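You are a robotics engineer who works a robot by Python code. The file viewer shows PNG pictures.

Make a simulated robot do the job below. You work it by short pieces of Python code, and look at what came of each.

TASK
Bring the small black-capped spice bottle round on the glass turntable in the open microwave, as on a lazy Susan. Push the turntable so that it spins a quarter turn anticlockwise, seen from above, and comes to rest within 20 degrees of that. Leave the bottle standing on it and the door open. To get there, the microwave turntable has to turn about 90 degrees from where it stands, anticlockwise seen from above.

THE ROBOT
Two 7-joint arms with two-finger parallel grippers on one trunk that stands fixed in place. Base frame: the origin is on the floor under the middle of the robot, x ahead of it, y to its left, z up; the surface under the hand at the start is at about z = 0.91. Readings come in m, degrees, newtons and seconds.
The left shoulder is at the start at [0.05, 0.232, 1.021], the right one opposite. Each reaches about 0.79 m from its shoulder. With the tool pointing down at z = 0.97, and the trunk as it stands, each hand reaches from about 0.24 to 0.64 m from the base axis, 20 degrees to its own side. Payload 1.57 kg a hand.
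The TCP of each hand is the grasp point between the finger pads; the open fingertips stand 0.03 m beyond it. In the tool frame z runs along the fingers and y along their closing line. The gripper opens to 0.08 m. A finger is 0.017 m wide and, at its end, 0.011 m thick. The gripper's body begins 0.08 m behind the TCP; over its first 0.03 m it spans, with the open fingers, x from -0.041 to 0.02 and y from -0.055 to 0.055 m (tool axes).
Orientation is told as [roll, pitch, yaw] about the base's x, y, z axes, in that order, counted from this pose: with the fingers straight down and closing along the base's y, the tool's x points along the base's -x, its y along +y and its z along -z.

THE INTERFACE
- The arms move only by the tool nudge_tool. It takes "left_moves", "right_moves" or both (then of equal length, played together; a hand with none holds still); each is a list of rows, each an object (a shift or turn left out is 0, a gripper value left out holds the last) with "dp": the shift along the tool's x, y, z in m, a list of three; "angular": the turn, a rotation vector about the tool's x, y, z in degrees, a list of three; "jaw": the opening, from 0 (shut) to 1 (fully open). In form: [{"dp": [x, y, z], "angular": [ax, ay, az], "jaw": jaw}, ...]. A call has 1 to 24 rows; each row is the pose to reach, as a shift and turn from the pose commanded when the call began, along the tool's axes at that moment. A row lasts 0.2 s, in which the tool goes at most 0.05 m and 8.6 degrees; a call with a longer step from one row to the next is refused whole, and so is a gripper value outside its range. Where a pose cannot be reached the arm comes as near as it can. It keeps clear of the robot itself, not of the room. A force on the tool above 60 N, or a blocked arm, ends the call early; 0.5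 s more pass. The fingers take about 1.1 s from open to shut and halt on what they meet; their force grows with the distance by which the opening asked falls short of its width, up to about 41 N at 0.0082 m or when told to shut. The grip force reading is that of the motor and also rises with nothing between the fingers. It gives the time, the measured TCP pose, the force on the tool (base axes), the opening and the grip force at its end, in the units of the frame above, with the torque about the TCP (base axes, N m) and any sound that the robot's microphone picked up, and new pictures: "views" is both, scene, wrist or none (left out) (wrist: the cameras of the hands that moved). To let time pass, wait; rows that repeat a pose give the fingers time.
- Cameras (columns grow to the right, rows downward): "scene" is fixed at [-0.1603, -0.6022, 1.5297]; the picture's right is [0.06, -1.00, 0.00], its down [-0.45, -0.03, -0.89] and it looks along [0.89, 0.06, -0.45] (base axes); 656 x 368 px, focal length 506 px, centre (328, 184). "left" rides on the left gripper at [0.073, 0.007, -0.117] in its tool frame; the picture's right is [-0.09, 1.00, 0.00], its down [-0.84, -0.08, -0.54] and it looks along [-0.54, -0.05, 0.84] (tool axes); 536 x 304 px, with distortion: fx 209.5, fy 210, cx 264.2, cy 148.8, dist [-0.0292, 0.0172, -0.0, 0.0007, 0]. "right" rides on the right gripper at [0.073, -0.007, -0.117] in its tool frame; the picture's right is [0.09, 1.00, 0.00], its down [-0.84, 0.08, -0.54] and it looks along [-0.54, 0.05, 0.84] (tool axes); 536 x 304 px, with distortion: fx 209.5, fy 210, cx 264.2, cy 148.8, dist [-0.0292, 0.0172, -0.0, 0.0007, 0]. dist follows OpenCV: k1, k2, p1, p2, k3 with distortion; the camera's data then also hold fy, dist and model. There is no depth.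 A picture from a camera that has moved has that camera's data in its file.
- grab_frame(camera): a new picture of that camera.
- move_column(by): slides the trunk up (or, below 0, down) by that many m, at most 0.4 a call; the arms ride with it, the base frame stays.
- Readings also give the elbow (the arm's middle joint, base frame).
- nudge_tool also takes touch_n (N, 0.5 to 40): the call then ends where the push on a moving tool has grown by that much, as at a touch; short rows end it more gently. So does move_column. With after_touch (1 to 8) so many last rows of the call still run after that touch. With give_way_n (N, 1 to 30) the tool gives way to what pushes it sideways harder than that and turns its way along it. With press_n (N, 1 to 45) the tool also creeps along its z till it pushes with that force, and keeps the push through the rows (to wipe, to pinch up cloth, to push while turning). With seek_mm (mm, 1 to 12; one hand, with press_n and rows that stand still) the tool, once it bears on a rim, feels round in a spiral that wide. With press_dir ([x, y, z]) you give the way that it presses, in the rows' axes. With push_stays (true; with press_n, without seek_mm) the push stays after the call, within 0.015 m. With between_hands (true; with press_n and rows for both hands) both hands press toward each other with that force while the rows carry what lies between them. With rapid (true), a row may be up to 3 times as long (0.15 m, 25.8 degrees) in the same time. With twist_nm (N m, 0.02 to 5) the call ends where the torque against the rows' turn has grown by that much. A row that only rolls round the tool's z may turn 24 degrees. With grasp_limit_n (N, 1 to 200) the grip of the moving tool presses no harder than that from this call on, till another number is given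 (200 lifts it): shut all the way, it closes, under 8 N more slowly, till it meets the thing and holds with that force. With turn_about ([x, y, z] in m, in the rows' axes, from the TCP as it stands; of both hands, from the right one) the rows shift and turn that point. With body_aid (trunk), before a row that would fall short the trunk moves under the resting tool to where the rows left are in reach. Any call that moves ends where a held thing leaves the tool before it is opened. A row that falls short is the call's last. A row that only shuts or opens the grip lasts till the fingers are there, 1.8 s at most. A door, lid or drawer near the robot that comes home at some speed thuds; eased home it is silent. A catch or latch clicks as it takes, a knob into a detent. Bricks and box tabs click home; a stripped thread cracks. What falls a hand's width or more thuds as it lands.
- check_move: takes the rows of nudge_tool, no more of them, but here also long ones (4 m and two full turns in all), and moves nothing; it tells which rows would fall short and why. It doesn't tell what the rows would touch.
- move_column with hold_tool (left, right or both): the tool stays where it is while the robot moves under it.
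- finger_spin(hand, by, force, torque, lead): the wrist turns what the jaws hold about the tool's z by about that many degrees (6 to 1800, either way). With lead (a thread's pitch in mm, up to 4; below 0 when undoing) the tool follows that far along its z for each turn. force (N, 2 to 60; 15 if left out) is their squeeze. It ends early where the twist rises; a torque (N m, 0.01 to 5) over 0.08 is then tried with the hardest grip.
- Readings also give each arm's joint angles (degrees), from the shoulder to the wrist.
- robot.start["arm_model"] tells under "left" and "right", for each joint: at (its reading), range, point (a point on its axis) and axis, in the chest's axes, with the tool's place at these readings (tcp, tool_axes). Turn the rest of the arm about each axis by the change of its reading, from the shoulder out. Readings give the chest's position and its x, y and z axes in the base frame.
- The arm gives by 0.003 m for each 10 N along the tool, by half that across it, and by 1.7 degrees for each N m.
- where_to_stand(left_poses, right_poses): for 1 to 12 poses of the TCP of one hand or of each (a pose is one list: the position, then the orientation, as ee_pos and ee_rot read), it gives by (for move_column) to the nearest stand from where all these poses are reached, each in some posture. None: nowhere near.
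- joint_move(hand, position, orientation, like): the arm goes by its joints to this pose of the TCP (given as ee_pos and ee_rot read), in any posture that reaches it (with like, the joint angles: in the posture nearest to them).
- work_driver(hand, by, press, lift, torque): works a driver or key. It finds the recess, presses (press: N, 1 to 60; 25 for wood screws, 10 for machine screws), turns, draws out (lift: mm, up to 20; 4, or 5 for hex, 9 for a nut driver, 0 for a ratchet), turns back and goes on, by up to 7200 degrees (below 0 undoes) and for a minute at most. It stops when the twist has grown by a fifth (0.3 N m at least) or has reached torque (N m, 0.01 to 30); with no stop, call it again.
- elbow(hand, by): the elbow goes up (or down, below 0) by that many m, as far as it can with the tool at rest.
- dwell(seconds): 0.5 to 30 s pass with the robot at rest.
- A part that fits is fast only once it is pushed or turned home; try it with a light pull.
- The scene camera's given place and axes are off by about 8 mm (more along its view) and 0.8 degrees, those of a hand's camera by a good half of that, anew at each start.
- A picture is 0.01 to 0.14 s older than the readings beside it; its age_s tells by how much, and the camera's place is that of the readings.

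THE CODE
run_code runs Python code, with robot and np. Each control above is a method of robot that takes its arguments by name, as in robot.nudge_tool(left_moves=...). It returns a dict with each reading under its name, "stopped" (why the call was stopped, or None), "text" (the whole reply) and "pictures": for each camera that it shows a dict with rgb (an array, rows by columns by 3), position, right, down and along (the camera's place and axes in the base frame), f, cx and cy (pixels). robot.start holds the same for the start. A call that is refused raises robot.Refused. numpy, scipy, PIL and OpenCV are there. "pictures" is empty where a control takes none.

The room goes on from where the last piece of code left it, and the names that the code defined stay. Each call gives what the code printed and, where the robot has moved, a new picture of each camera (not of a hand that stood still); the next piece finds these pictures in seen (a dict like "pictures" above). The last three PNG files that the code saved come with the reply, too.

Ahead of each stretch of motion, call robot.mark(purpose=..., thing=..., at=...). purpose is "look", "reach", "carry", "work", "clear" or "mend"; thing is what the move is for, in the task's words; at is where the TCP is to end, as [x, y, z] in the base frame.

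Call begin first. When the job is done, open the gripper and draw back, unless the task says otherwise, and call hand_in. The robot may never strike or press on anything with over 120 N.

Request:
begin()

```text
The code runs in /workdir/runs/start0.
clock: 0.0
left_ee_pos: [0.409, -0.0355, 1.1552]
left_ee_rot: [0.0, 0.1, 0.1]
left_ft_force: [0.1, -0.4, 0.0]
left_moment: [0.02, 0.01, -0.01]
left_finger_gap: 0.0798
left_grasp_force: 0.1
left_joint angles: [138.7, -11.8, -104.7, 34.6, 138.6, -115.2, 51.4]
left_elbow: [0.242, 0.1528, 1.2331]
right_ee_pos: [0.3227, -0.4834, 1.1893]
right_ee_rot: [-0.1, -0.1, 0.2]
right_ft_force: [0.1, 0.5, 0.1]
right_moment: [0.01, -0.01, 0.0]
right_finger_gap: 0.0797
right_grasp_force: 0.0
right_joint angles: [145.7, 0.6, 92.8, 56.3, 38.5, 115.2, 112.1]
right_elbow: [0.2166, -0.255, 1.2629]
trunk travel left (down, up): [-0.189, 0.254]
chest position: [-0.0004, 0.0001, 1.0208]
chest axes: [[1.0, 0.0, 0.0], [0.0, 1.0, 0.0], [0.0, 0.0, 1.0]]
at 0 s; pictures: scene, right, left
```

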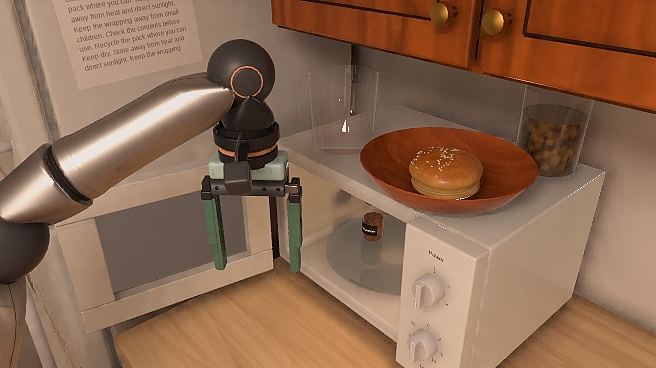

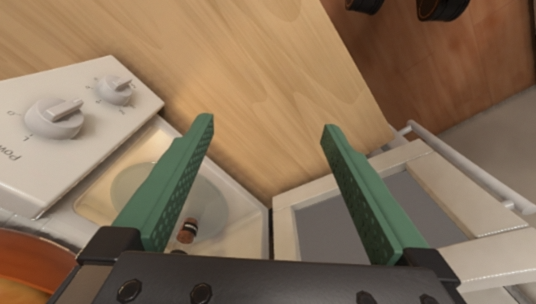

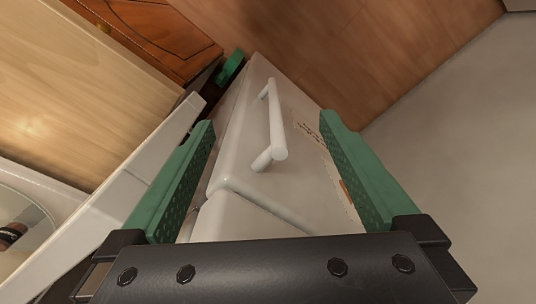

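```python
from PIL import Image
import cv2
S=robot.start
print(S.keys())
for k,p in S['pictures'].items():
    print(k,{a:b for a,b in p.items() if a!='rgb'})
    Image.fromarray(p['rgb']).resize((p['rgb'].shape[1]*3,p['rgb'].shape[0]*3),Image.LANCZOS).save(f's0_{k}.png')
print(S['arm_model'])
```

```text
dict_keys(['stopped', 'text', 'clock', 'left_ee_pos', 'left_ee_rot', 'left_ft_force', 'left_moment', 'left_finger_gap', 'left_grasp_force', 'left_joint angles', 'left_elbow', 'right_ee_pos', 'right_ee_rot', 'right_ft_force', 'right_moment', 'right_finger_gap', 'right_grasp_force', 'right_joint angles', 'right_elbow', 'trunk travel left (down, up)', 'chest position', 'chest axes', 'pictures', 'arm_model'])
scene {'position': array([-0.1603, -0.6022,  1.5297]), 'right': array([ 0.0627, -0.998 ,  0.    ]), 'down': array([-0.452 , -0.0284, -0.8916]), 'along': array([ 0.8898,  0.0559, -0.4529]), 'f': 505.5, 'cx': 328.0, 'cy': 184.0, 'age_s': 0.073}
right {'position': array([ 0.2505, -0.4897,  1.3064]), 'right': array([-0.0934,  0.9956, -0.0018]), 'down': array([0.836 , 0.0793, 0.543 ]), 'along': array([ 0.5408,  0.0492, -0.8397]), 'f': 209.5, 'cx': 264.2, 'cy': 148.8, 'fy': 210.0, 'dist': array([-0.0292,  0.0172, -0.    ,  0.0007,  0.    ]), 'model': 'radial', 'age_s': 0.03}
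left {'position': array([ 0.336 , -0.0279,  1.2736]), 'right': array([ 0.09  ,  0.9959, -0.001 ]), 'down': array([ 0.8372, -0.0752,  0.5418]), 'along': array([ 0.5395, -0.0496, -0.8406]), 'f': 209.5, 'cx': 264.2, 'cy': 148.8, 'fy': 210.0, 'dist': array([-0.0292,  0.0172, -0.    ,  0.0007,  0.    ]), 'model': 'radial', 'age_s': 0.025}
{'left': {'at': [138.71, -11.84, -104.74, 34.56, 138.59, -115.17, 51.39], 'range': [[-66.0, 170.0], [-23.0, 147.0], [-147.0, 147.0], [2.0, 144.0], [-164.0, 164.0], [-115.0, 115.0], [-172.0, 172.0]], 'point': [[0.05, 0.1677, 0.0], [0.05, 0.2321, 0.0], [0.1071, 0.214, 0.065], [0.2414, 0.1527, 0.2102], [0.2993, 0.1016, 0.2626], [0.409, -0.0352, 0.3451], [0.409, -0.0353, 0.2901]], 'axis': [[0.0, -1.0, 0.0], [-0.7514, 0.0, 0.6598], [-0.6458, 0.2052, -0.7354], [0.7611, 0.249, -0.5989], [-0.566, 0.706, -0.4258], [-0.7804, -0.6253, 0.0005], [0.0001, 0.0008, 1.0]], 'slides': [False, False, False, False, False, False, False], 'tcp': [0.409, -0.0354, 0.1351], 'tool_axes': [[-1.0, -0.0017, 0.0001], [-0.0017, 1.0, -0.0008], [-0.0001, -0.0008, -1.0]]}, 'right': {'at': [145.66, 0.65, 92.79, 56.31, 38.49, 115.16, 112.07], 'range': [[-66.0, 170.0], [-23.0, 147.0], [-147.0, 147.0], [2.0, 144.0], [-164.0, 164.0], [-115.0, 115.0], [-172.0, 172.0]], 'point': [[0.05, -0.1677, 0.0], [0.05, -0.2321, 0.0], [0.0998, -0.2331, 0.0729], [0.2168, -0.2554, 0.2424], [0.2569, -0.3209, 0.2955], [0.323, -0.4831, 0.3783], [0.323, -0.4833, 0.3233]], 'axis': [[0.0, -1.0, 0.0], [0.8257, 0.0, -0.5641], [0.5641, -0.0113, 0.8256], [0.825, 0.0486, -0.563], [0.341, -0.8373, 0.4273], [0.9262, 0.377, -0.0004], [0.0005, -0.0024, -1.0]], 'slides': [False, False, False, False, False, False, False], 'tcp': [0.3231, -0.4836, 0.1683], 'tool_axes': [[-1.0, -0.0013, -0.0005], [-0.0013, 1.0, -0.0024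], [0.0005, -0.0024, -1.0]]}}
at 0 s; pictures: s0_scene.png, s0_right.png, s0_left.png
```

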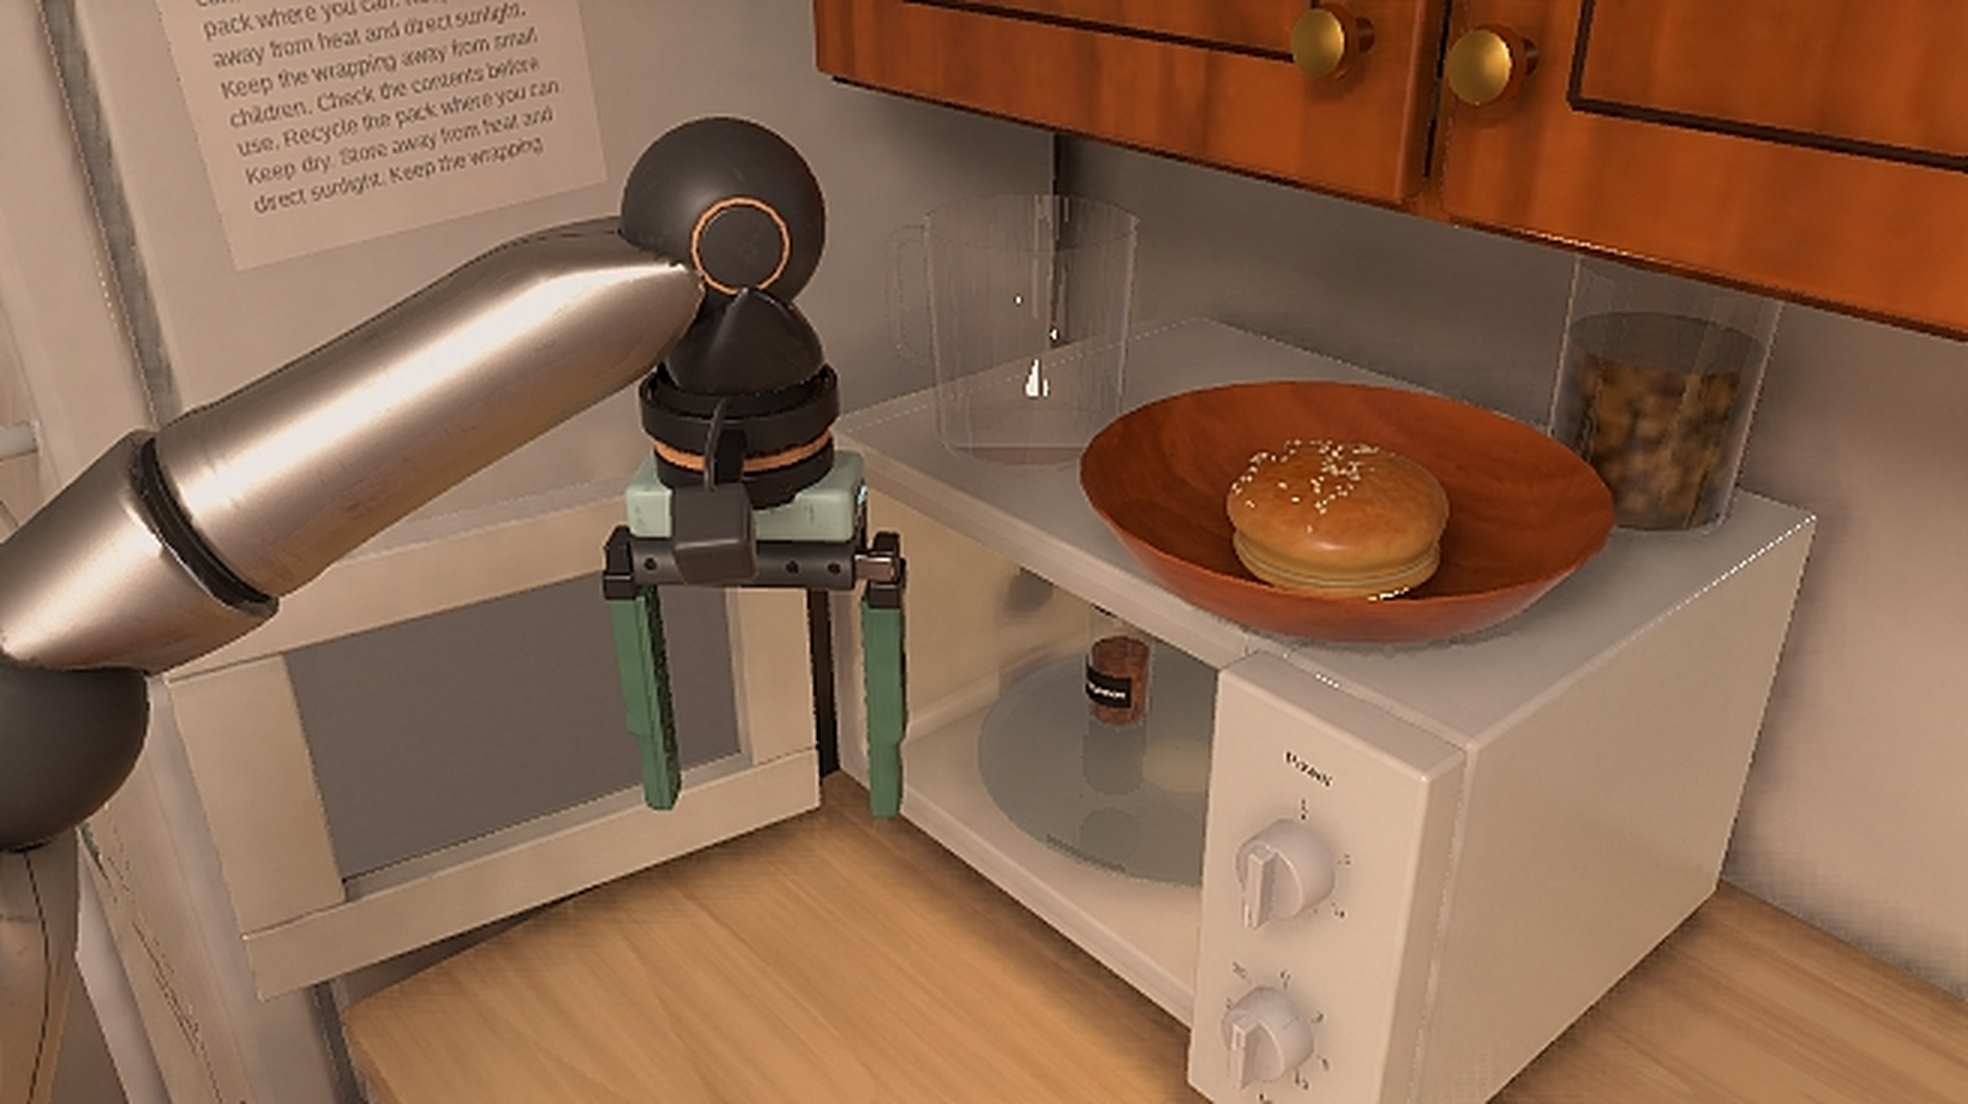

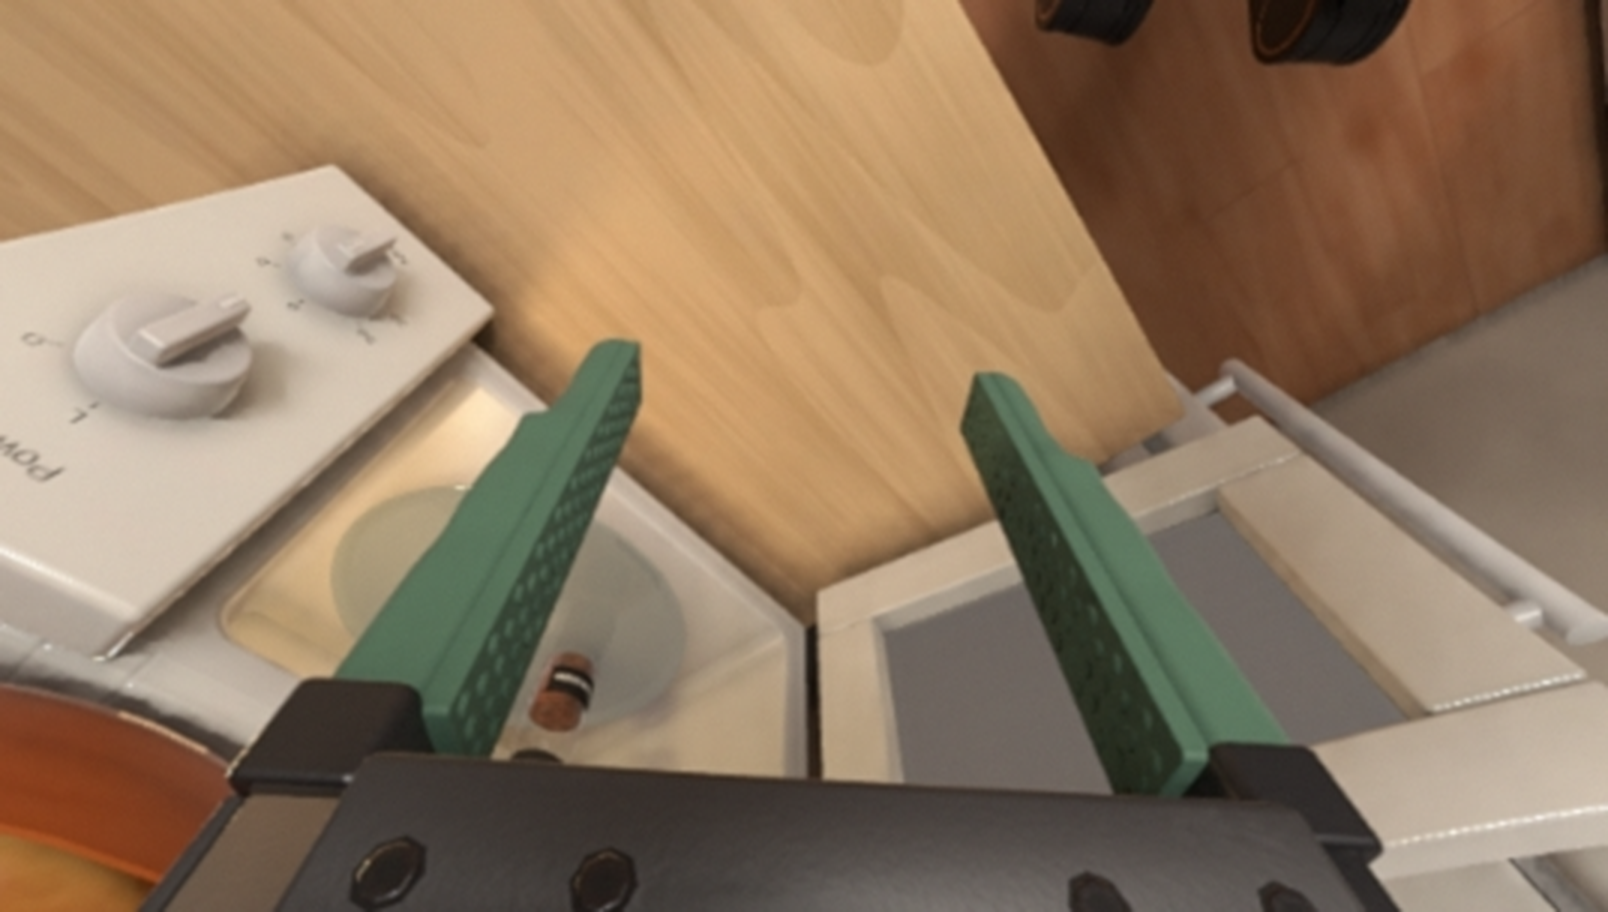

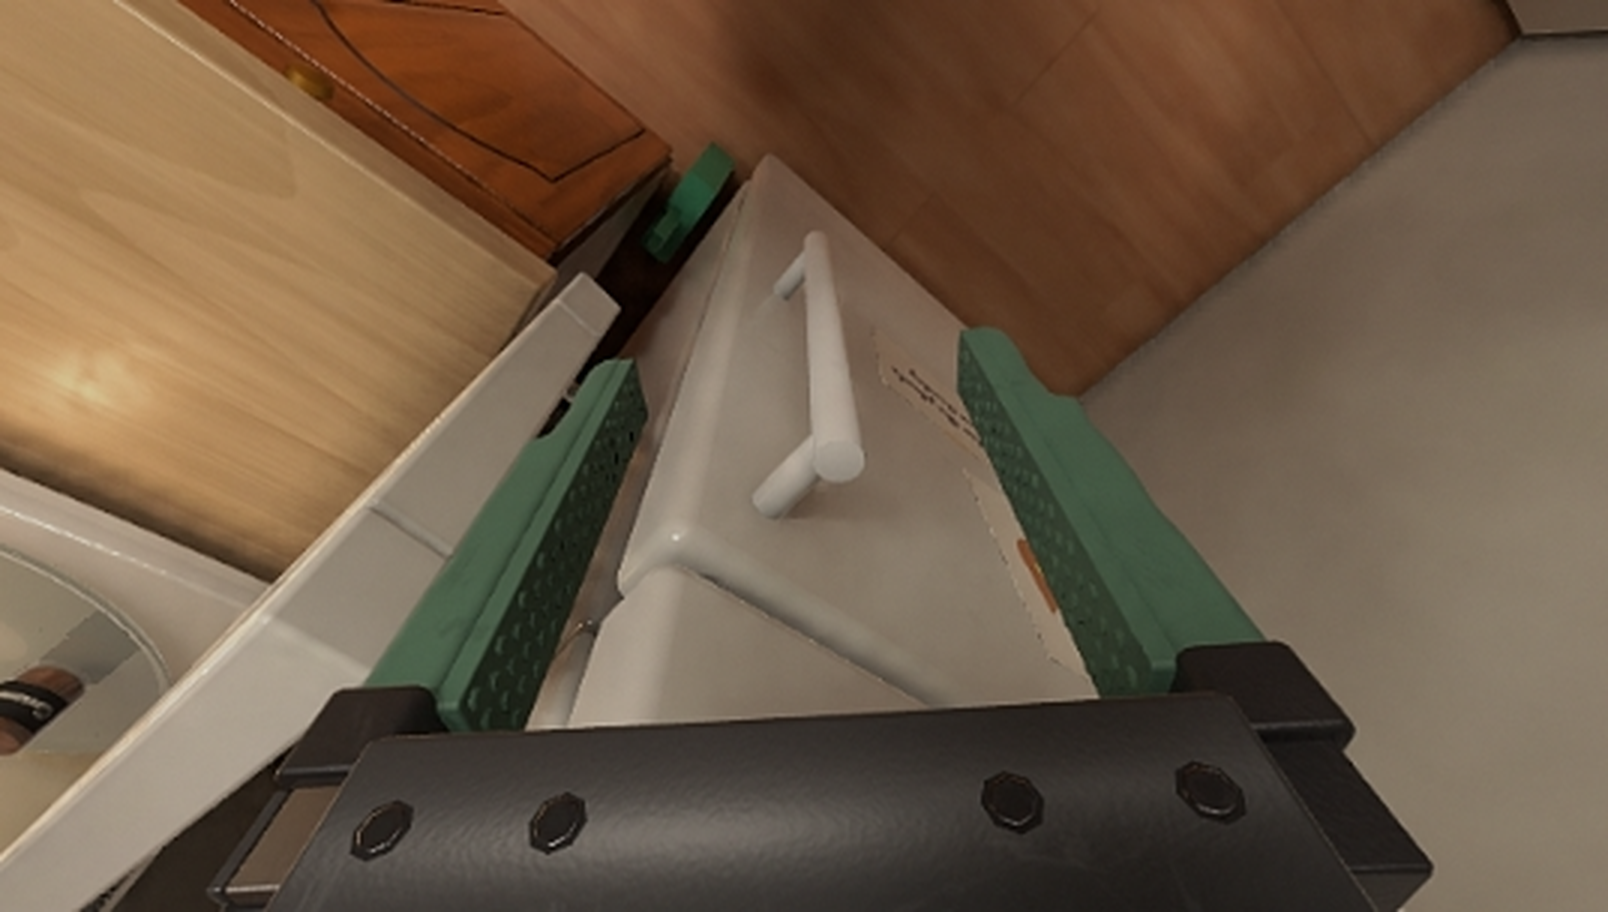

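```python
from scipy.spatial.transform import Rotation as Rot
def ray(p,u,v):
    if 'dist' in p:
        K=np.array([[p['f'],0,p['cx']],[0,p['fy'],p['cy']],[0,0,1]])
        x,y=cv2.undistortPoints(np.array([[[u,v]]],float),K,np.array(p['dist']))[0,0]
    else: x=(u-p['cx'])/p['f']; y=(v-p['cy'])/p['f']
    d=x*np.array(p['right'])+y*np.array(p['down'])+np.array(p['along'])
    return np.array(p['position']),d/np.linalg.norm(d)
def proj(p,X):
    X=np.atleast_2d(X)-np.array(p['position'])
    c=np.stack([X@p['right'],X@p['down'],X@p['along']],1)
    if 'dist' in p:
        K=np.array([[p['f'],0,p['cx']],[0,p['fy'],p['cy']],[0,0,1]])
        return cv2.projectPoints(c,np.zeros(3),np.zeros(3),K,np.array(p['dist']))[0][:,0]
    return np.stack([p['cx']+p['f']*c[:,0]/c[:,2],p['cy']+p['f']*c[:,1]/c[:,2]],1)
def onz(p,u,v,z):
    o,d=ray(p,u,v); return o+d*(z-o[2])/d[2]
def tri(*rs):
    A=np.zeros((3,3));b=np.zeros(3)
    for o,d in rs:
        M=np.eye(3)-np.outer(d,d);A+=M;b+=M@o
    X=np.linalg.solve(A,b)
    return X.round(4),[round(float(np.linalg.norm(np.cross(X-o,d))),4) for o,d in rs]
P0=S['pictures'];sc,rc,lc=P0['scene'],P0['right'],P0['left']
def r3(p,u,v,s=3): return ray(p,(u+.5)/s-.5,(v+.5)/s-.5)
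def z3(p,u,v,z,s=3): return onz(p,(u+.5)/s-.5,(v+.5)/s-.5,z).round(4)
print('panel bottom-left',tri(r3(sc,1189,1080),r3(rc,492,311)))
print('panel top-left',tri(r3(sc,1222,672),r3(rc,135,618)))
print('door hinge bottom',tri(r3(sc,820,805),r3(rc,818,592)))
print('door free bottom',tri(r3(sc,260,1000),r3(rc,1258,417),r3(lc,582,272)))
print('window bottom hinge',tri(r3(sc,742,752),r3(rc,885,630)))
print('window bottom free',tri(r3(sc,345,897),r3(rc,1218,487)))
print('bottle spice top',tri(r3(sc,1121,650),r3(rc,555,713)))
print('bottle label',tri(r3(sc,1108,692),r3(rc,574,682),r3(lc,25,705)))
print('knob1 tip',tri(r3(sc,1251,925),r3(rc,243,302)))
print('knob2 tip',tri(r3(sc,1235,1088),r3(rc,394,243)))
print('counter corner',tri(r3(sc,342,1015),r3(rc,1185,412),r3(lc,555,270)))
def crop(p,box,s,name):
    im=Image.fromarray(p['rgb']).crop(box); im.resize((im.width*s,im.height*s),Image.BICUBIC).save(name)
crop(sc,(270,140,440,368),6,'c1.png');crop(rc,(50,90,290,270),6,'c2.png');crop(lc,(0,140,130,280),8,'c3.png')
```

```text
panel bottom-left (array([ 0.4085, -0.6667,  0.9395]), [0.0048, 0.0048])
panel top-left (array([ 0.4097, -0.6695,  1.1826]), [0.0019, 0.0019])
door hinge bottom (array([ 0.6239, -0.4412,  0.9435]), [0.006, 0.006])
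door free bottom (array([ 0.4354, -0.1586,  0.9354]), [0.011, 0.0048, 0.0075])
window bottom hinge (array([ 0.576 , -0.4049,  1.0183]), [0.0068, 0.0068])
window bottom free (array([ 0.4393, -0.2299,  1.0161]), [0.0029, 0.0029])
bottle spice top (array([ 0.7097, -0.6369,  1.0123]), [0.0048, 0.0048])
bottle label (array([ 0.6932, -0.6276,  0.9909]), [0.0042, 0.0028, 0.0022])
knob1 tip (array([ 0.3476, -0.6817,  1.094 ]), [0.0035, 0.0035])
knob2 tip (array([ 0.3528, -0.6824,  0.9946]), [0.0033, 0.0033])
counter corner (array([ 0.4477, -0.1892,  0.9078]), [0.0165, 0.0045, 0.0154])
at 0 s; pictures: c1.png, c2.png, c3.png
```

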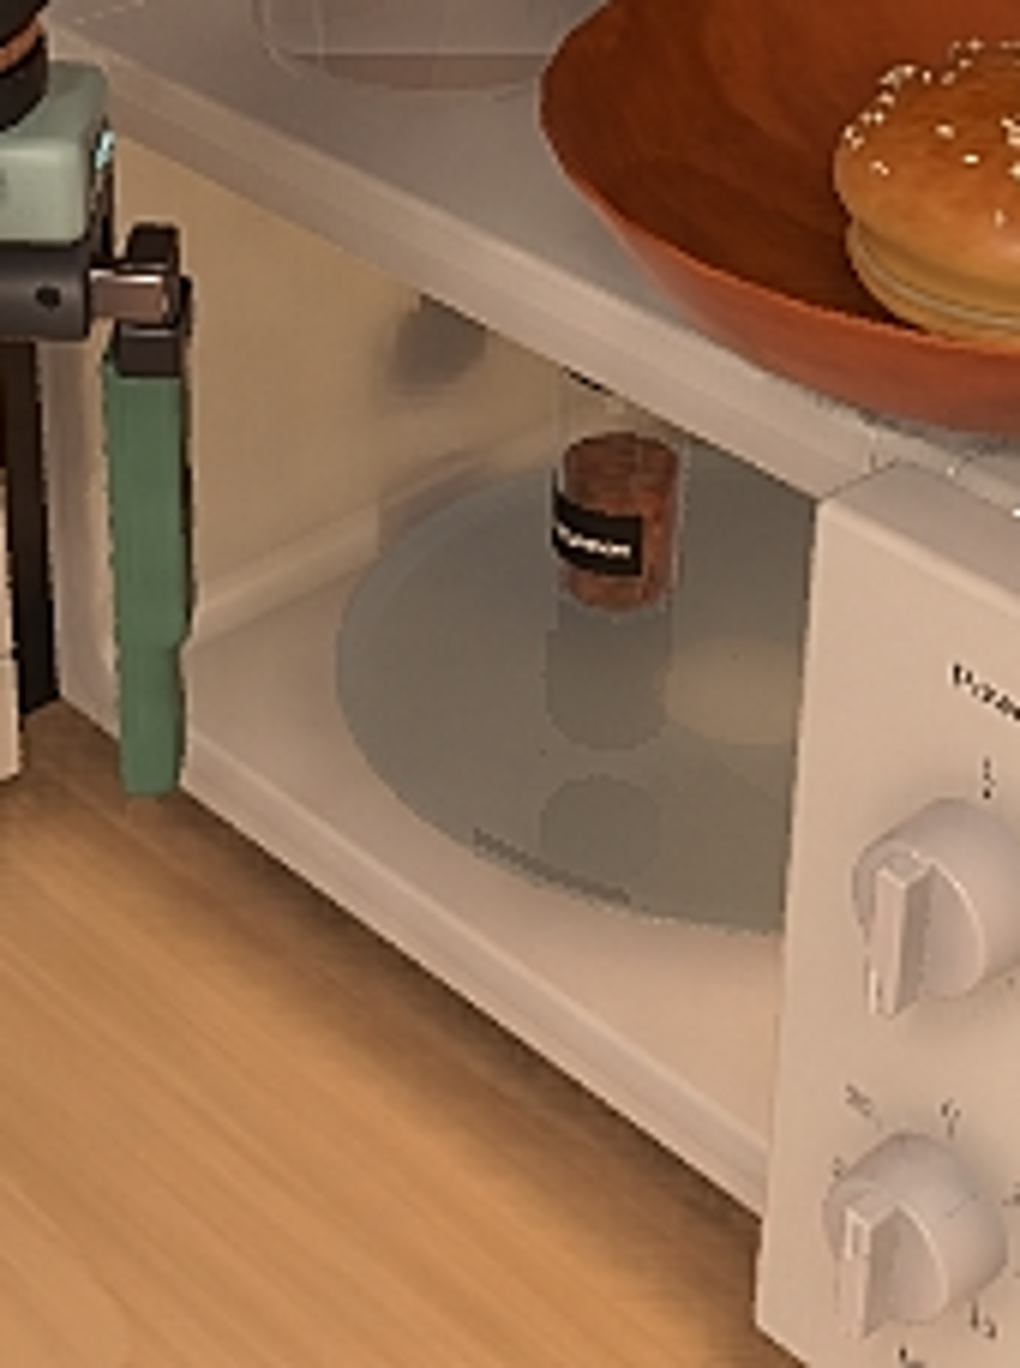

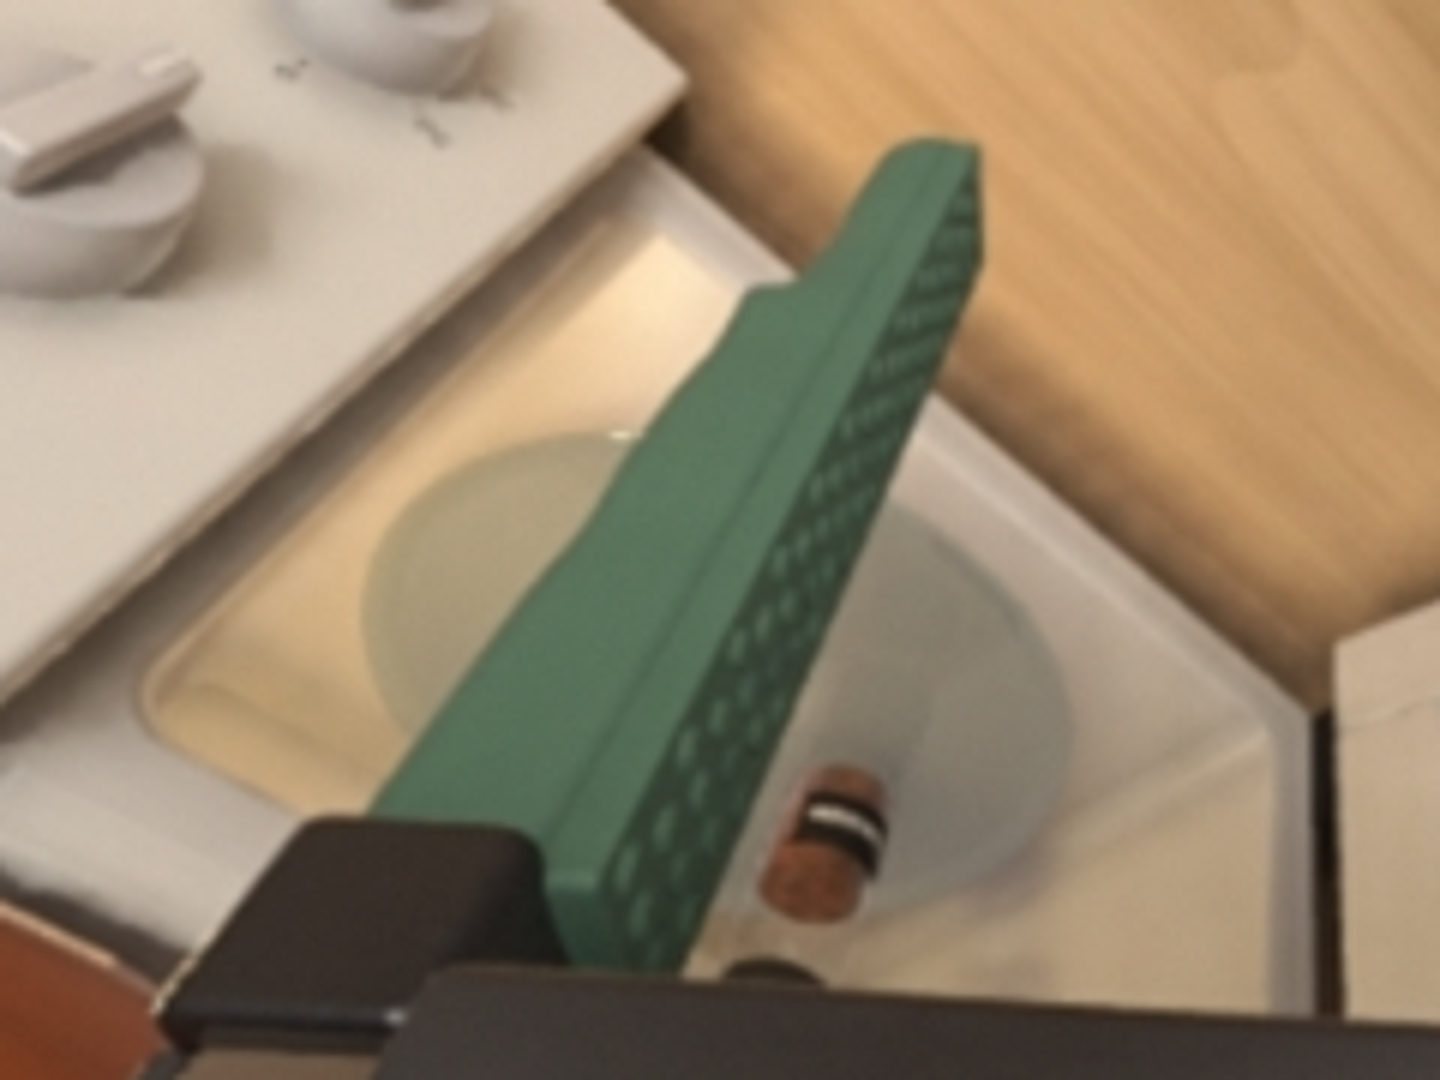

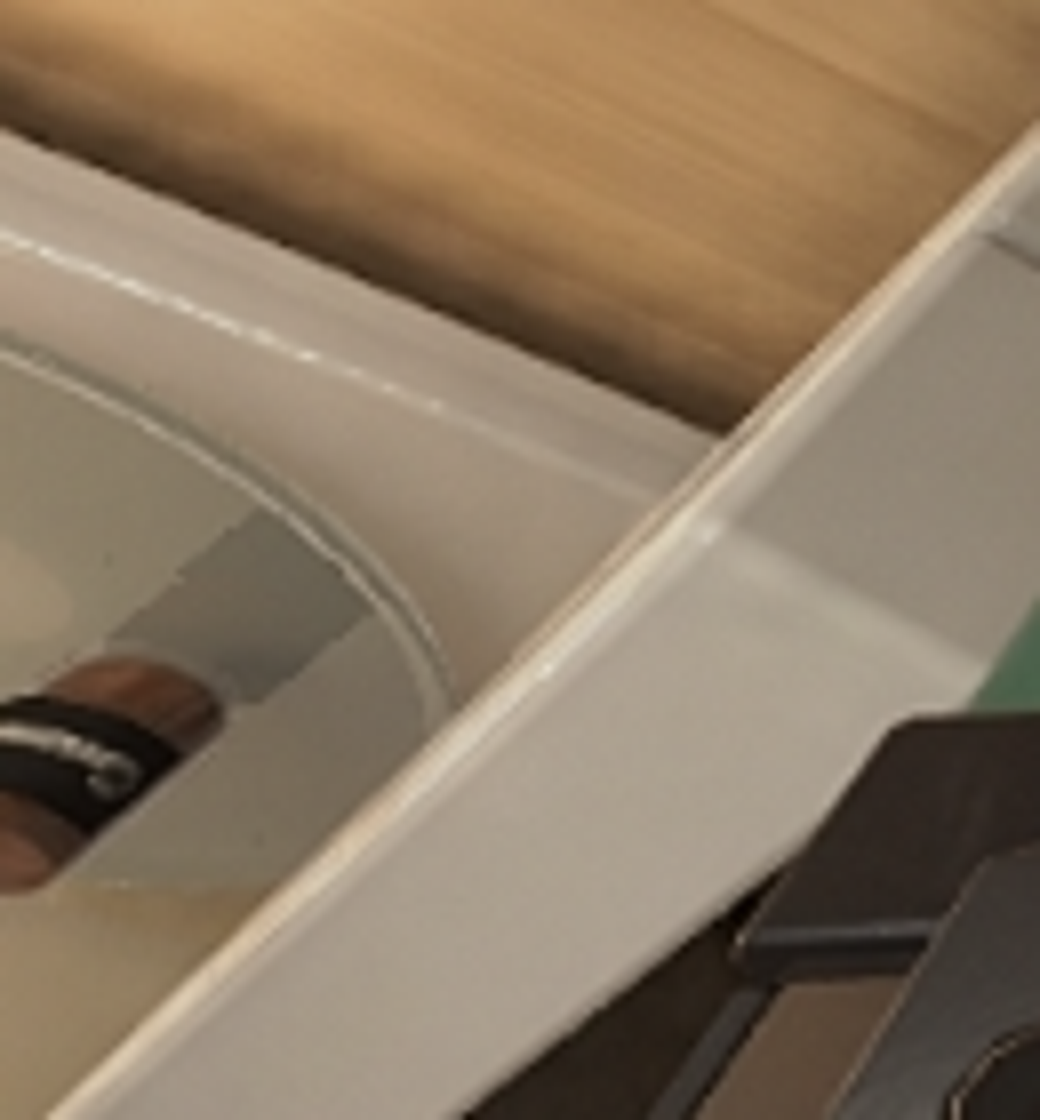

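```python
from scipy.optimize import least_squares
def cp(pts,o,s): return [((u+.5)/s-.5+o[0],(v+.5)/s-.5+o[1]) for u,v in pts]
es=cp([(337,660),(345,610),(380,555),(450,505),(520,475),(360,735),(400,785),(470,843),(560,890),(660,920),(770,935)],(270,140),6)
er=cp([(620,430),(540,437),(460,465),(400,515),(366,580),(365,640),(385,700),(410,740),(900,503),(960,540),(1020,600),(1060,665),(1073,730),(1060,795),(1020,850),(950,895),(880,920)],(50,90),6)
el=cp([(0,330),(130,390),(250,465),(350,550),(420,625),(455,690)],(0,140),8)
def circ(P):
    A=np.c_[2*P[:,:2],np.ones(len(P))];s=np.linalg.lstsq(A,(P[:,:2]**2).sum(1),rcond=None)[0]
    r=np.sqrt(s[2]+s[0]**2+s[1]**2);return s[:2].round(4),round(r,4),np.std(np.linalg.norm(P[:,:2]-s[:2],axis=1)).round(4)
for z in (0.94,0.95,0.96,0.97,0.98):
    print(z,[circ(np.array([onz(p,u,v,z) for u,v in e])) for p,e in ((sc,es),(rc,er),(lc,el))])
def res(x):
    return np.concatenate([[np.linalg.norm(onz(p,u,v,x[2])[:2]-x[:2])-x[3] for u,v in e] for p,e in ((sc,es),(rc,er),(lc,el))])
f=least_squares(res,[0.63,-0.67,0.96,0.12]);print(f.x,f.fun.round(3))
for z in (0.92,0.93,0.94):
    print(z,'front bottom edge',z3(rc,472,343,z),z3(rc,805,627,z),z3(sc,840,768,z),z3(sc,1190,1030,z),z3(lc,0,468,z),z3(lc,272,583,z))
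for z in (1.18,1.19,1.2):
    print(z,'top',z3(sc,830,425,z),z3(sc,1200,318,z),z3(sc,1815,517,z),z3(sc,1470,748,z))
print('counter edge',z3(rc,962,0,.91),z3(rc,1185,405,.91),z3(lc,150,0,.91),z3(lc,540,285,.91))
```

```text
0.94 [(array([ 0.711 , -0.6895]), np.float64(0.1459), np.float64(0.0008)), (array([ 0.6907, -0.69  ]), np.float64(0.1491), np.float64(0.0017)), (array([ 0.6741, -0.7353]), np.float64(0.1554), np.float64(0.0006))]
0.95 [(array([ 0.6962, -0.688 ]), np.float64(0.1434), np.float64(0.0007)), (array([ 0.6787, -0.6845]), np.float64(0.145), np.float64(0.0016)), (array([ 0.664 , -0.7141]), np.float64(0.1507), np.float64(0.0006))]
0.96 [(array([ 0.6815, -0.6866]), np.float64(0.141), np.float64(0.0007)), (array([ 0.6667, -0.679 ]), np.float64(0.1409), np.float64(0.0016)), (array([ 0.6538, -0.6929]), np.float64(0.1461), np.float64(0.0005))]
0.97 [(array([ 0.6667, -0.6851]), np.float64(0.1385), np.float64(0.0007)), (array([ 0.6547, -0.6736]), np.float64(0.1369), np.float64(0.0016)), (array([ 0.6437, -0.6716]), np.float64(0.1414), np.float64(0.0005))]
0.98 [(array([ 0.6519, -0.6836]), np.float64(0.136), np.float64(0.0007)), (array([ 0.6427, -0.6681]), np.float64(0.1328), np.float64(0.0015)), (array([ 0.6336, -0.6504]), np.float64(0.1368), np.float64(0.0005))]
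[ 0.66840637 -0.68035828  0.96230342  0.13898798] [-0.004 -0.002  0.001  0.003  0.005 -0.008 -0.01  -0.01  -0.009 -0.009
 -0.008  0.006  0.006  0.005  0.002  0.    -0.002 -0.003 -0.004  0.006
  0.007  0.005  0.004  0.002  0.    -0.001 -0.001  0.003  0.011  0.009
  0.005 -0.001 -0.003 -0.007]
0.92 front bottom edge [ 0.4373 -0.6883  0.92  ] [ 0.6896 -0.439   0.92  ] [ 0.7024 -0.4472  0.92  ] [ 0.4683 -0.6753  0.92  ] [ 0.5309 -0.5943  0.92  ] [ 0.6528 -0.4711  0.92  ]
0.93 front bottom edge [ 0.4325 -0.6832  0.93  ] [ 0.6782 -0.4403  0.93  ] [ 0.6883 -0.4497  0.93  ] [ 0.458  -0.6741  0.93  ] [ 0.5254 -0.5783  0.93  ] [ 0.6438 -0.4585  0.93  ]
0.94 front bottom edge [ 0.4276 -0.678   0.94  ] [ 0.6669 -0.4416  0.94  ] [ 0.6741 -0.4523  0.94  ] [ 0.4477 -0.6729  0.94  ] [ 0.5199 -0.5623  0.94  ] [ 0.6348 -0.446   0.94  ]
1.18 top [ 0.6931 -0.4538  1.18  ] [ 0.916  -0.6924  1.18  ] [ 0.5969 -0.9988  1.18  ] [ 0.3645 -0.7667  1.18  ]
1.19 top [ 0.6686 -0.458   1.19  ] [ 0.8853 -0.6898  1.19  ] [ 0.5753 -0.9875  1.19  ] [ 0.3495 -0.762   1.19  ]
1.2 top [ 0.6442 -0.4622  1.2   ] [ 0.8545 -0.6872  1.2   ] [ 0.5536 -0.9761  1.2   ] [ 0.3345 -0.7573  1.2   ]
counter edge [ 0.2232 -0.4054  0.91  ] [ 0.4427 -0.1877  0.91  ] [ 0.2913 -0.3309  0.91  ] [ 0.4419 -0.1891  0.91  ]
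at 0 s; pictures: none, as the robot has not moved
```

```python
C=np.array([0.66,-0.68,0.0]);ph=np.radians(44.5)
A_=np.array([np.cos(ph),np.sin(ph),0]);N_=np.array([np.sin(ph),-np.cos(ph),0]);Z_=np.array([0,0,1.])
def mw(X): X=np.array(X)-C; return np.array([X@A_,X@N_,X[2]]).round(4)
def W(a,n,z): return C+a*A_+n*N_+z*Z_
def onn(r,n):
    o,d=r; t=(n-(o-C)@N_)/(d@N_); return mw(o+t*d)
for n in (-0.155,-0.165):
    print(n,'lip scene',onn(r3(sc,868,492),n),onn(r3(sc,1218,670),n),'lip right',onn(r3(rc,228,637),n),onn(r3(rc,305,680),n),'cav right',onn(r3(rc,228,605),n),onn(r3(rc,455,375),n),'cav left',onn(r3(rc,785,640),n),onn(r3(rc,785,770),n))
print('door',mw(z3(rc,818,592,.93)),mw(z3(rc,1258,417,.93)),mw(z3(sc,820,805,.93)),mw(z3(sc,260,1000,.93)))
print('panel',mw(z3(rc,492,311,.93)),mw(z3(rc,333,166,.93)))
R0=np.diag([-1.,1,-1])
def Rm(rpy): return Rot.from_euler('xyz',rpy,degrees=True).as_matrix()@R0
def rpy(R): return Rot.from_matrix(R@R0.T).as_euler('xyz',degrees=True)
TIP=np.array([0.007,0,0.029])
def rows_from(p0,Rs,poses,jaws=None):
    out=[]
    for i,(p,R) in enumerate(poses):
        r={'dp':(Rs.T@(p-p0)).tolist(),'angular':Rot.from_matrix(Rs.T@R).as_rotvec(degrees=True).tolist()}
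        if jaws is not None: r['jaw']=float(jaws[i])
        out.append(r)
    return out
def slerp(Ra,Rb,s): return Ra@Rot.from_rotvec(s*Rot.from_matrix(Ra.T@Rb).as_rotvec()).as_matrix()
p0=np.array(S['right_ee_pos']);Rs=Rm(S['right_ee_rot'])
R1=Rm([0,-50,-38]);p1=W(0.05,-0.21,1.04)-R1@TIP
print(p1)
chk=[(p1,R1)]
for s in np.linspace(0,1,5):
    th=np.radians(92+90*s);R=Rm([0,-50,-38-14*s]);t=C+0.115*np.array([np.cos(th),np.sin(th),0])+0.965*Z_
    chk.append((t-R@TIP,R))
print(robot.check_move(right_moves=rows_from(p0,Rs,chk))['text'])
```

```text
-0.155 lip scene [ 0.1225 -0.155   1.1608] [-0.1465 -0.155   1.1633] lip right [-0.1492 -0.155   1.158 ] [-0.1201 -0.155   1.159 ] cav right [-0.1566 -0.155   1.1483] [-0.158  -0.155   0.9635] cav left [ 0.158  -0.155   0.9577] [ 0.1601 -0.155   1.0676]
-0.165 lip scene [ 0.1087 -0.165   1.1685] [-0.1546 -0.165   1.1711] lip right [-0.1496 -0.165   1.1636] [-0.1215 -0.165   1.1645] cav right [-0.1567 -0.165   1.1542] [-0.1581 -0.165   0.9763] cav left [ 0.1461 -0.165   0.9707] [ 0.1482 -0.165   1.0765]
door [ 0.1544 -0.1935  0.93  ] [ 0.2141 -0.5358  0.93  ] [ 0.1561 -0.1792  0.93  ] [ 0.2118 -0.5173  0.93  ]
panel [-0.1694 -0.1854  0.93  ] [-0.2781 -0.1864  0.93  ]
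[ 0.53451136 -0.48426502  1.06400315]
every row is in reach
at 0 s; pictures: scene
```

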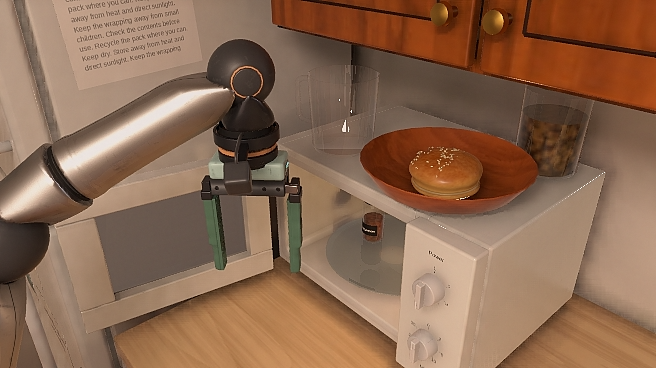

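```python
def ss(s): return s*s*(3-2*s)
n=13
poses=[(p0+(p1-p0)*ss((i+1)/n),slerp(Rs,R1,ss((i+1)/n))) for i in range(n)]
jaws=[max(0,1-(i+1)/9) for i in range(n)]
robot.mark(purpose='reach',thing='glass turntable in the microwave',at=p1.round(3).tolist())
r=robot.nudge_tool(right_moves=rows_from(p0,Rs,poses,jaws),views='both')
print(r['text'])
P1=r['pictures']
def big(p,name,s=3): Image.fromarray(p['rgb']).resize((p['rgb'].shape[1]*s,p['rgb'].shape[0]*s),Image.BICUBIC).save(name)
big(P1['right'],'r1.png');big(P1['scene'],'s1.png',2)
```

```text
clock: 4.1
left_ee_pos: [0.409, -0.0355, 1.1552]
left_ee_rot: [0.0, 0.1, 0.1]
left_ft_force: [0.6, 0.2, 0.3]
left_moment: [0.0, 0.01, 0.02]
left_finger_gap: 0.0798
left_grasp_force: 0.0
left_joint angles: [138.7, -11.9, -104.7, 34.4, 138.6, -115.3, 51.3]
left_elbow: [0.2393, 0.1512, 1.2282]
right_ee_pos: [0.5342, -0.485, 1.0631]
right_ee_rot: [-0.3, -50.1, -37.9]
right_ft_force: [0.7, 0.6, -0.1]
right_moment: [0.01, 0.05, 0.02]
right_finger_gap: 0.0
right_grasp_force: 32.1
right_joint angles: [86.0, -13.3, 48.5, 92.9, 121.5, 88.2, 151.2]
right_elbow: [0.3395, -0.1794, 1.0137]
right joints allow a turn about the tool's z of: [20.0, -350.0]
trunk travel left (down, up): [-0.189, 0.254]
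chest position: [-0.0004, 0.0001, 1.0205]
chest axes: [[1.0, 0.0, 0.0], [0.0, 1.0, 0.0], [0.0, 0.0, 1.0]]
at 4 s; pictures: scene, right, r1.png, s1.png
```

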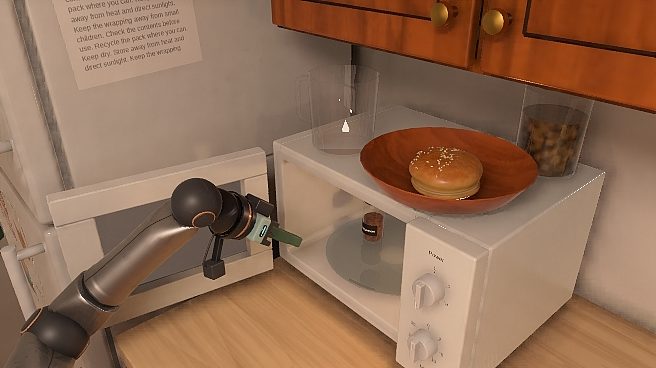

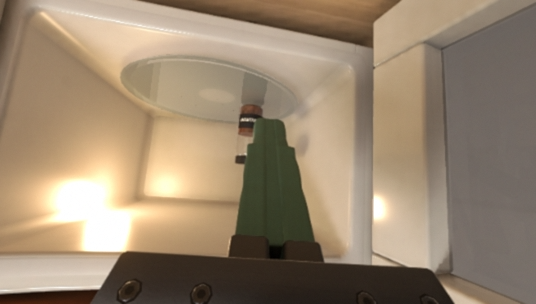

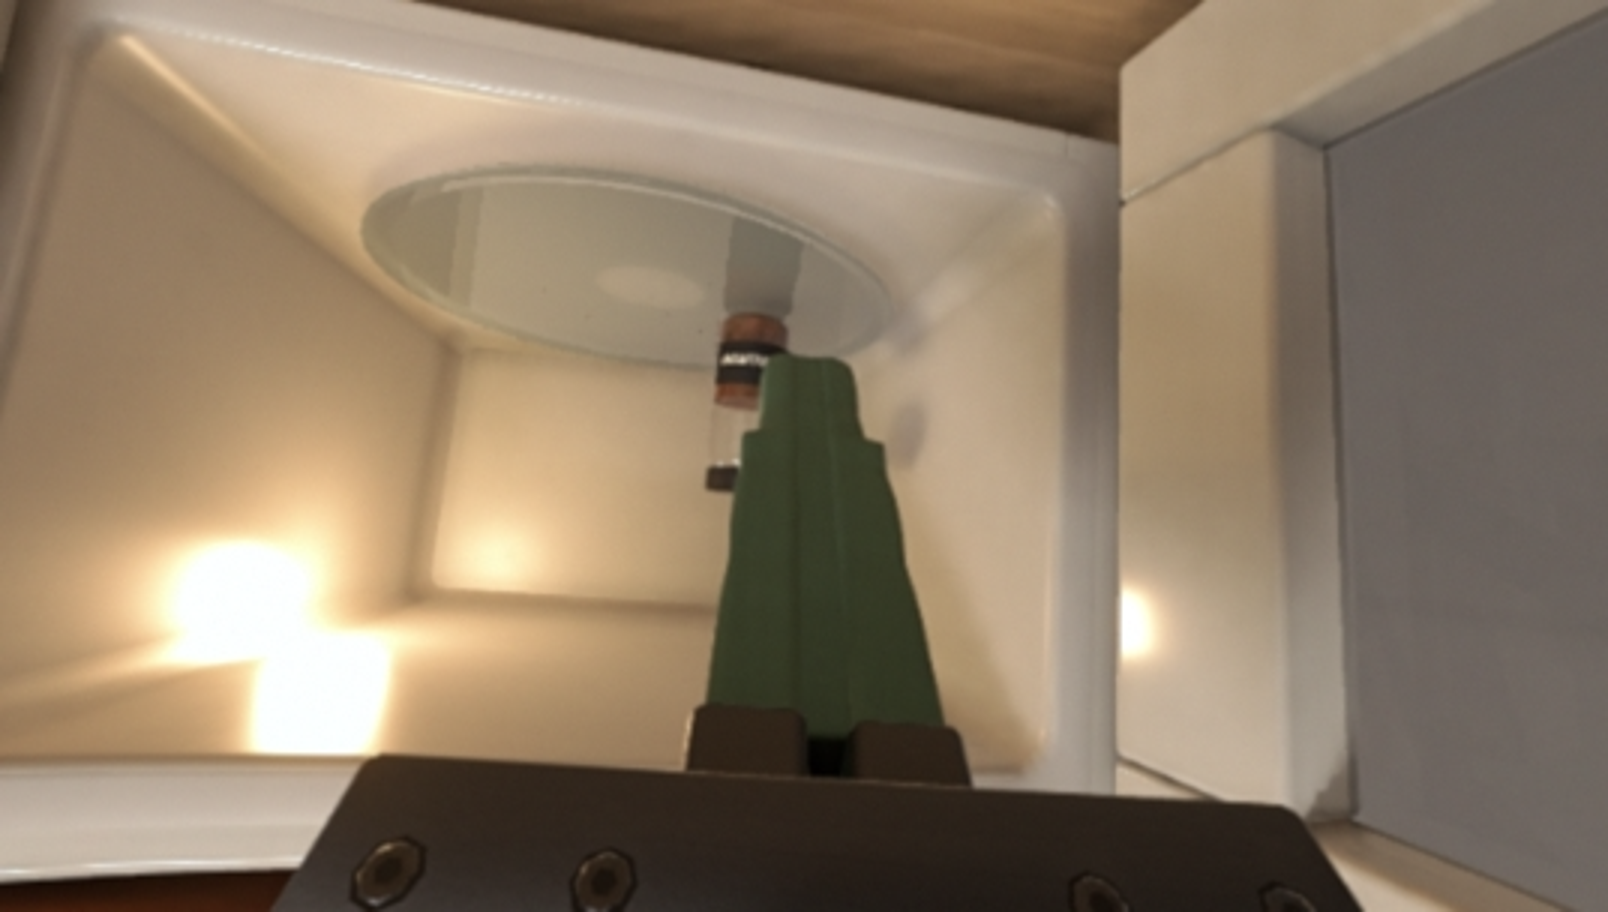

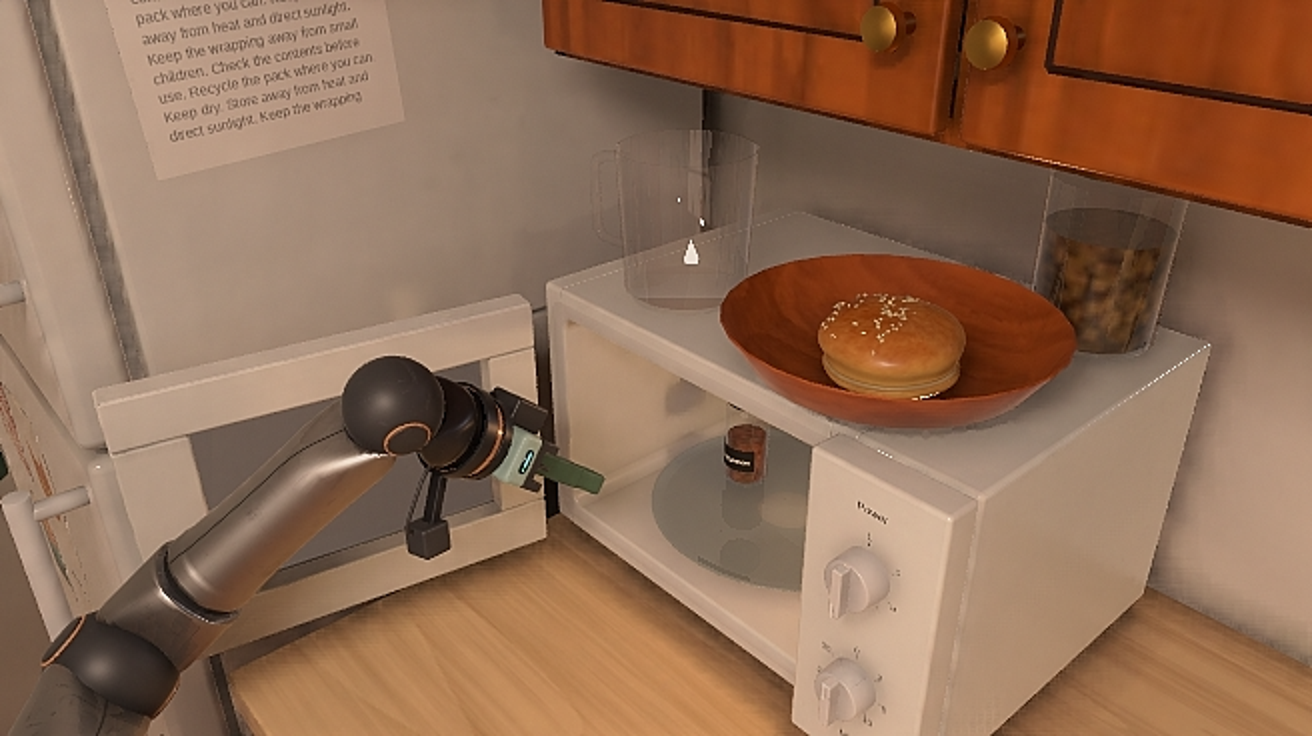

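```python
r1=P1['right'];s1=P1['scene']
print({a:b for a,b in r1.items() if a!='rgb'})
crop(r1,(110,40,310,170),8,'c1.png');crop(s1,(260,190,420,310),8,'c2.png')
AM=S['arm_model']['right']
def fk(q,chest=np.array([0,0,1.0205])):
    R=np.eye(3);t=np.zeros(3);pts=[]
    for i in range(7):
        p=np.array(AM['point'][i]);ax=np.array(AM['axis'][i]);ax=ax/np.linalg.norm(ax)
        pts.append(R@p+t+chest)
        Ri=Rot.from_rotvec(ax*np.radians(q[i]-AM['at'][i])).as_matrix()
        t=t+R@(p-Ri@p);R=R@Ri
    return R@np.array(AM['tcp'])+t+chest,R@np.array(AM['tool_axes']).T,pts
def ik(q,p,R):
    q=np.array(q,float)
    def e(q):
        a,b,_=fk(q);return np.r_[p-a,0.2*Rot.from_matrix(R@b.T).as_rotvec()]
    for k in range(60):
        e0=e(q)
        if np.linalg.norm(e0)<1e-4:break
        J=np.array([(e(q+0.01*np.eye(7)[j])-e0)/0.01 for j in range(7)]).T
        d=-np.linalg.pinv(J)@e0;q+=d*min(1,3/np.abs(d).max())
    return q
q=np.array(S['right_joint angles'])
for p,R in poses: q=ik(q,p,R)
print('min-norm replay',q.round(1),fk(q)[2][3].round(3))
q=np.array(r['right_joint angles']);print(fk(q)[0],fk(q)[2][3])
for p,R in chk:
    q=ik(q,p,R);pts=fk(q)[2];print(q.round(0),'elbow',pts[3].round(3),mw(pts[3]),'wrist',mw(pts[5]))
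```

```text
{'position': array([ 0.4226, -0.4053,  1.0835]), 'right': array([ 0.5654,  0.8216, -0.0728]), 'down': array([ 0.146 , -0.0128,  0.9892]), 'along': array([ 0.8118, -0.5699, -0.1273]), 'f': 209.5, 'cx': 264.2, 'cy': 148.8, 'fy': 210.0, 'dist': array([-0.0292,  0.0172, -0.    ,  0.0007,  0.    ]), 'model': 'radial', 'age_s': 0.022}
min-norm replay [124.7 -23.9 100.8  93.   87.1  50.1 141.2] [ 0.28  -0.131  1.175]
[ 0.53446615 -0.48493087  1.06335778] [ 0.34025105 -0.17892087  1.01347122]
[ 86. -13.  48.  93. 121.  88. 151.] elbow [ 0.34  -0.178  1.014] [ 0.1234 -0.5819  1.0138] wrist [ 0.0267 -0.3871  1.199 ]
[ 85.   2.  55.  58. 127.  68. 166.] elbow [ 0.343 -0.26   1.005] [ 0.0686 -0.5215  1.0054] wrist [ 0.0543 -0.2619  1.1239]
[ 82.  -1.  55.  71. 127.  72. 161.] elbow [ 0.343 -0.243  0.991] [ 0.0805 -0.5334  0.9911] wrist [ 0.0269 -0.2863  1.1239]
[ 81.   0.  56.  77. 128.  74. 158.] elbow [ 0.343 -0.249  0.986] [ 0.0758 -0.5299  0.9863] wrist [-0.0066 -0.2935  1.1239]
[ 82.   5.  57.  75. 128.  73. 158.] elbow [ 0.341 -0.272  0.989] [ 0.0582 -0.5147  0.9891] wrist [-0.0393 -0.2826  1.1239]
[ 84.  11.  58.  67. 127.  70. 162.] elbow [ 0.335 -0.307  0.999] [ 0.0295 -0.4941  0.9988] wrist [-0.0646 -0.2552  1.1239]
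at 4 s; pictures: c1.png, c2.png
```

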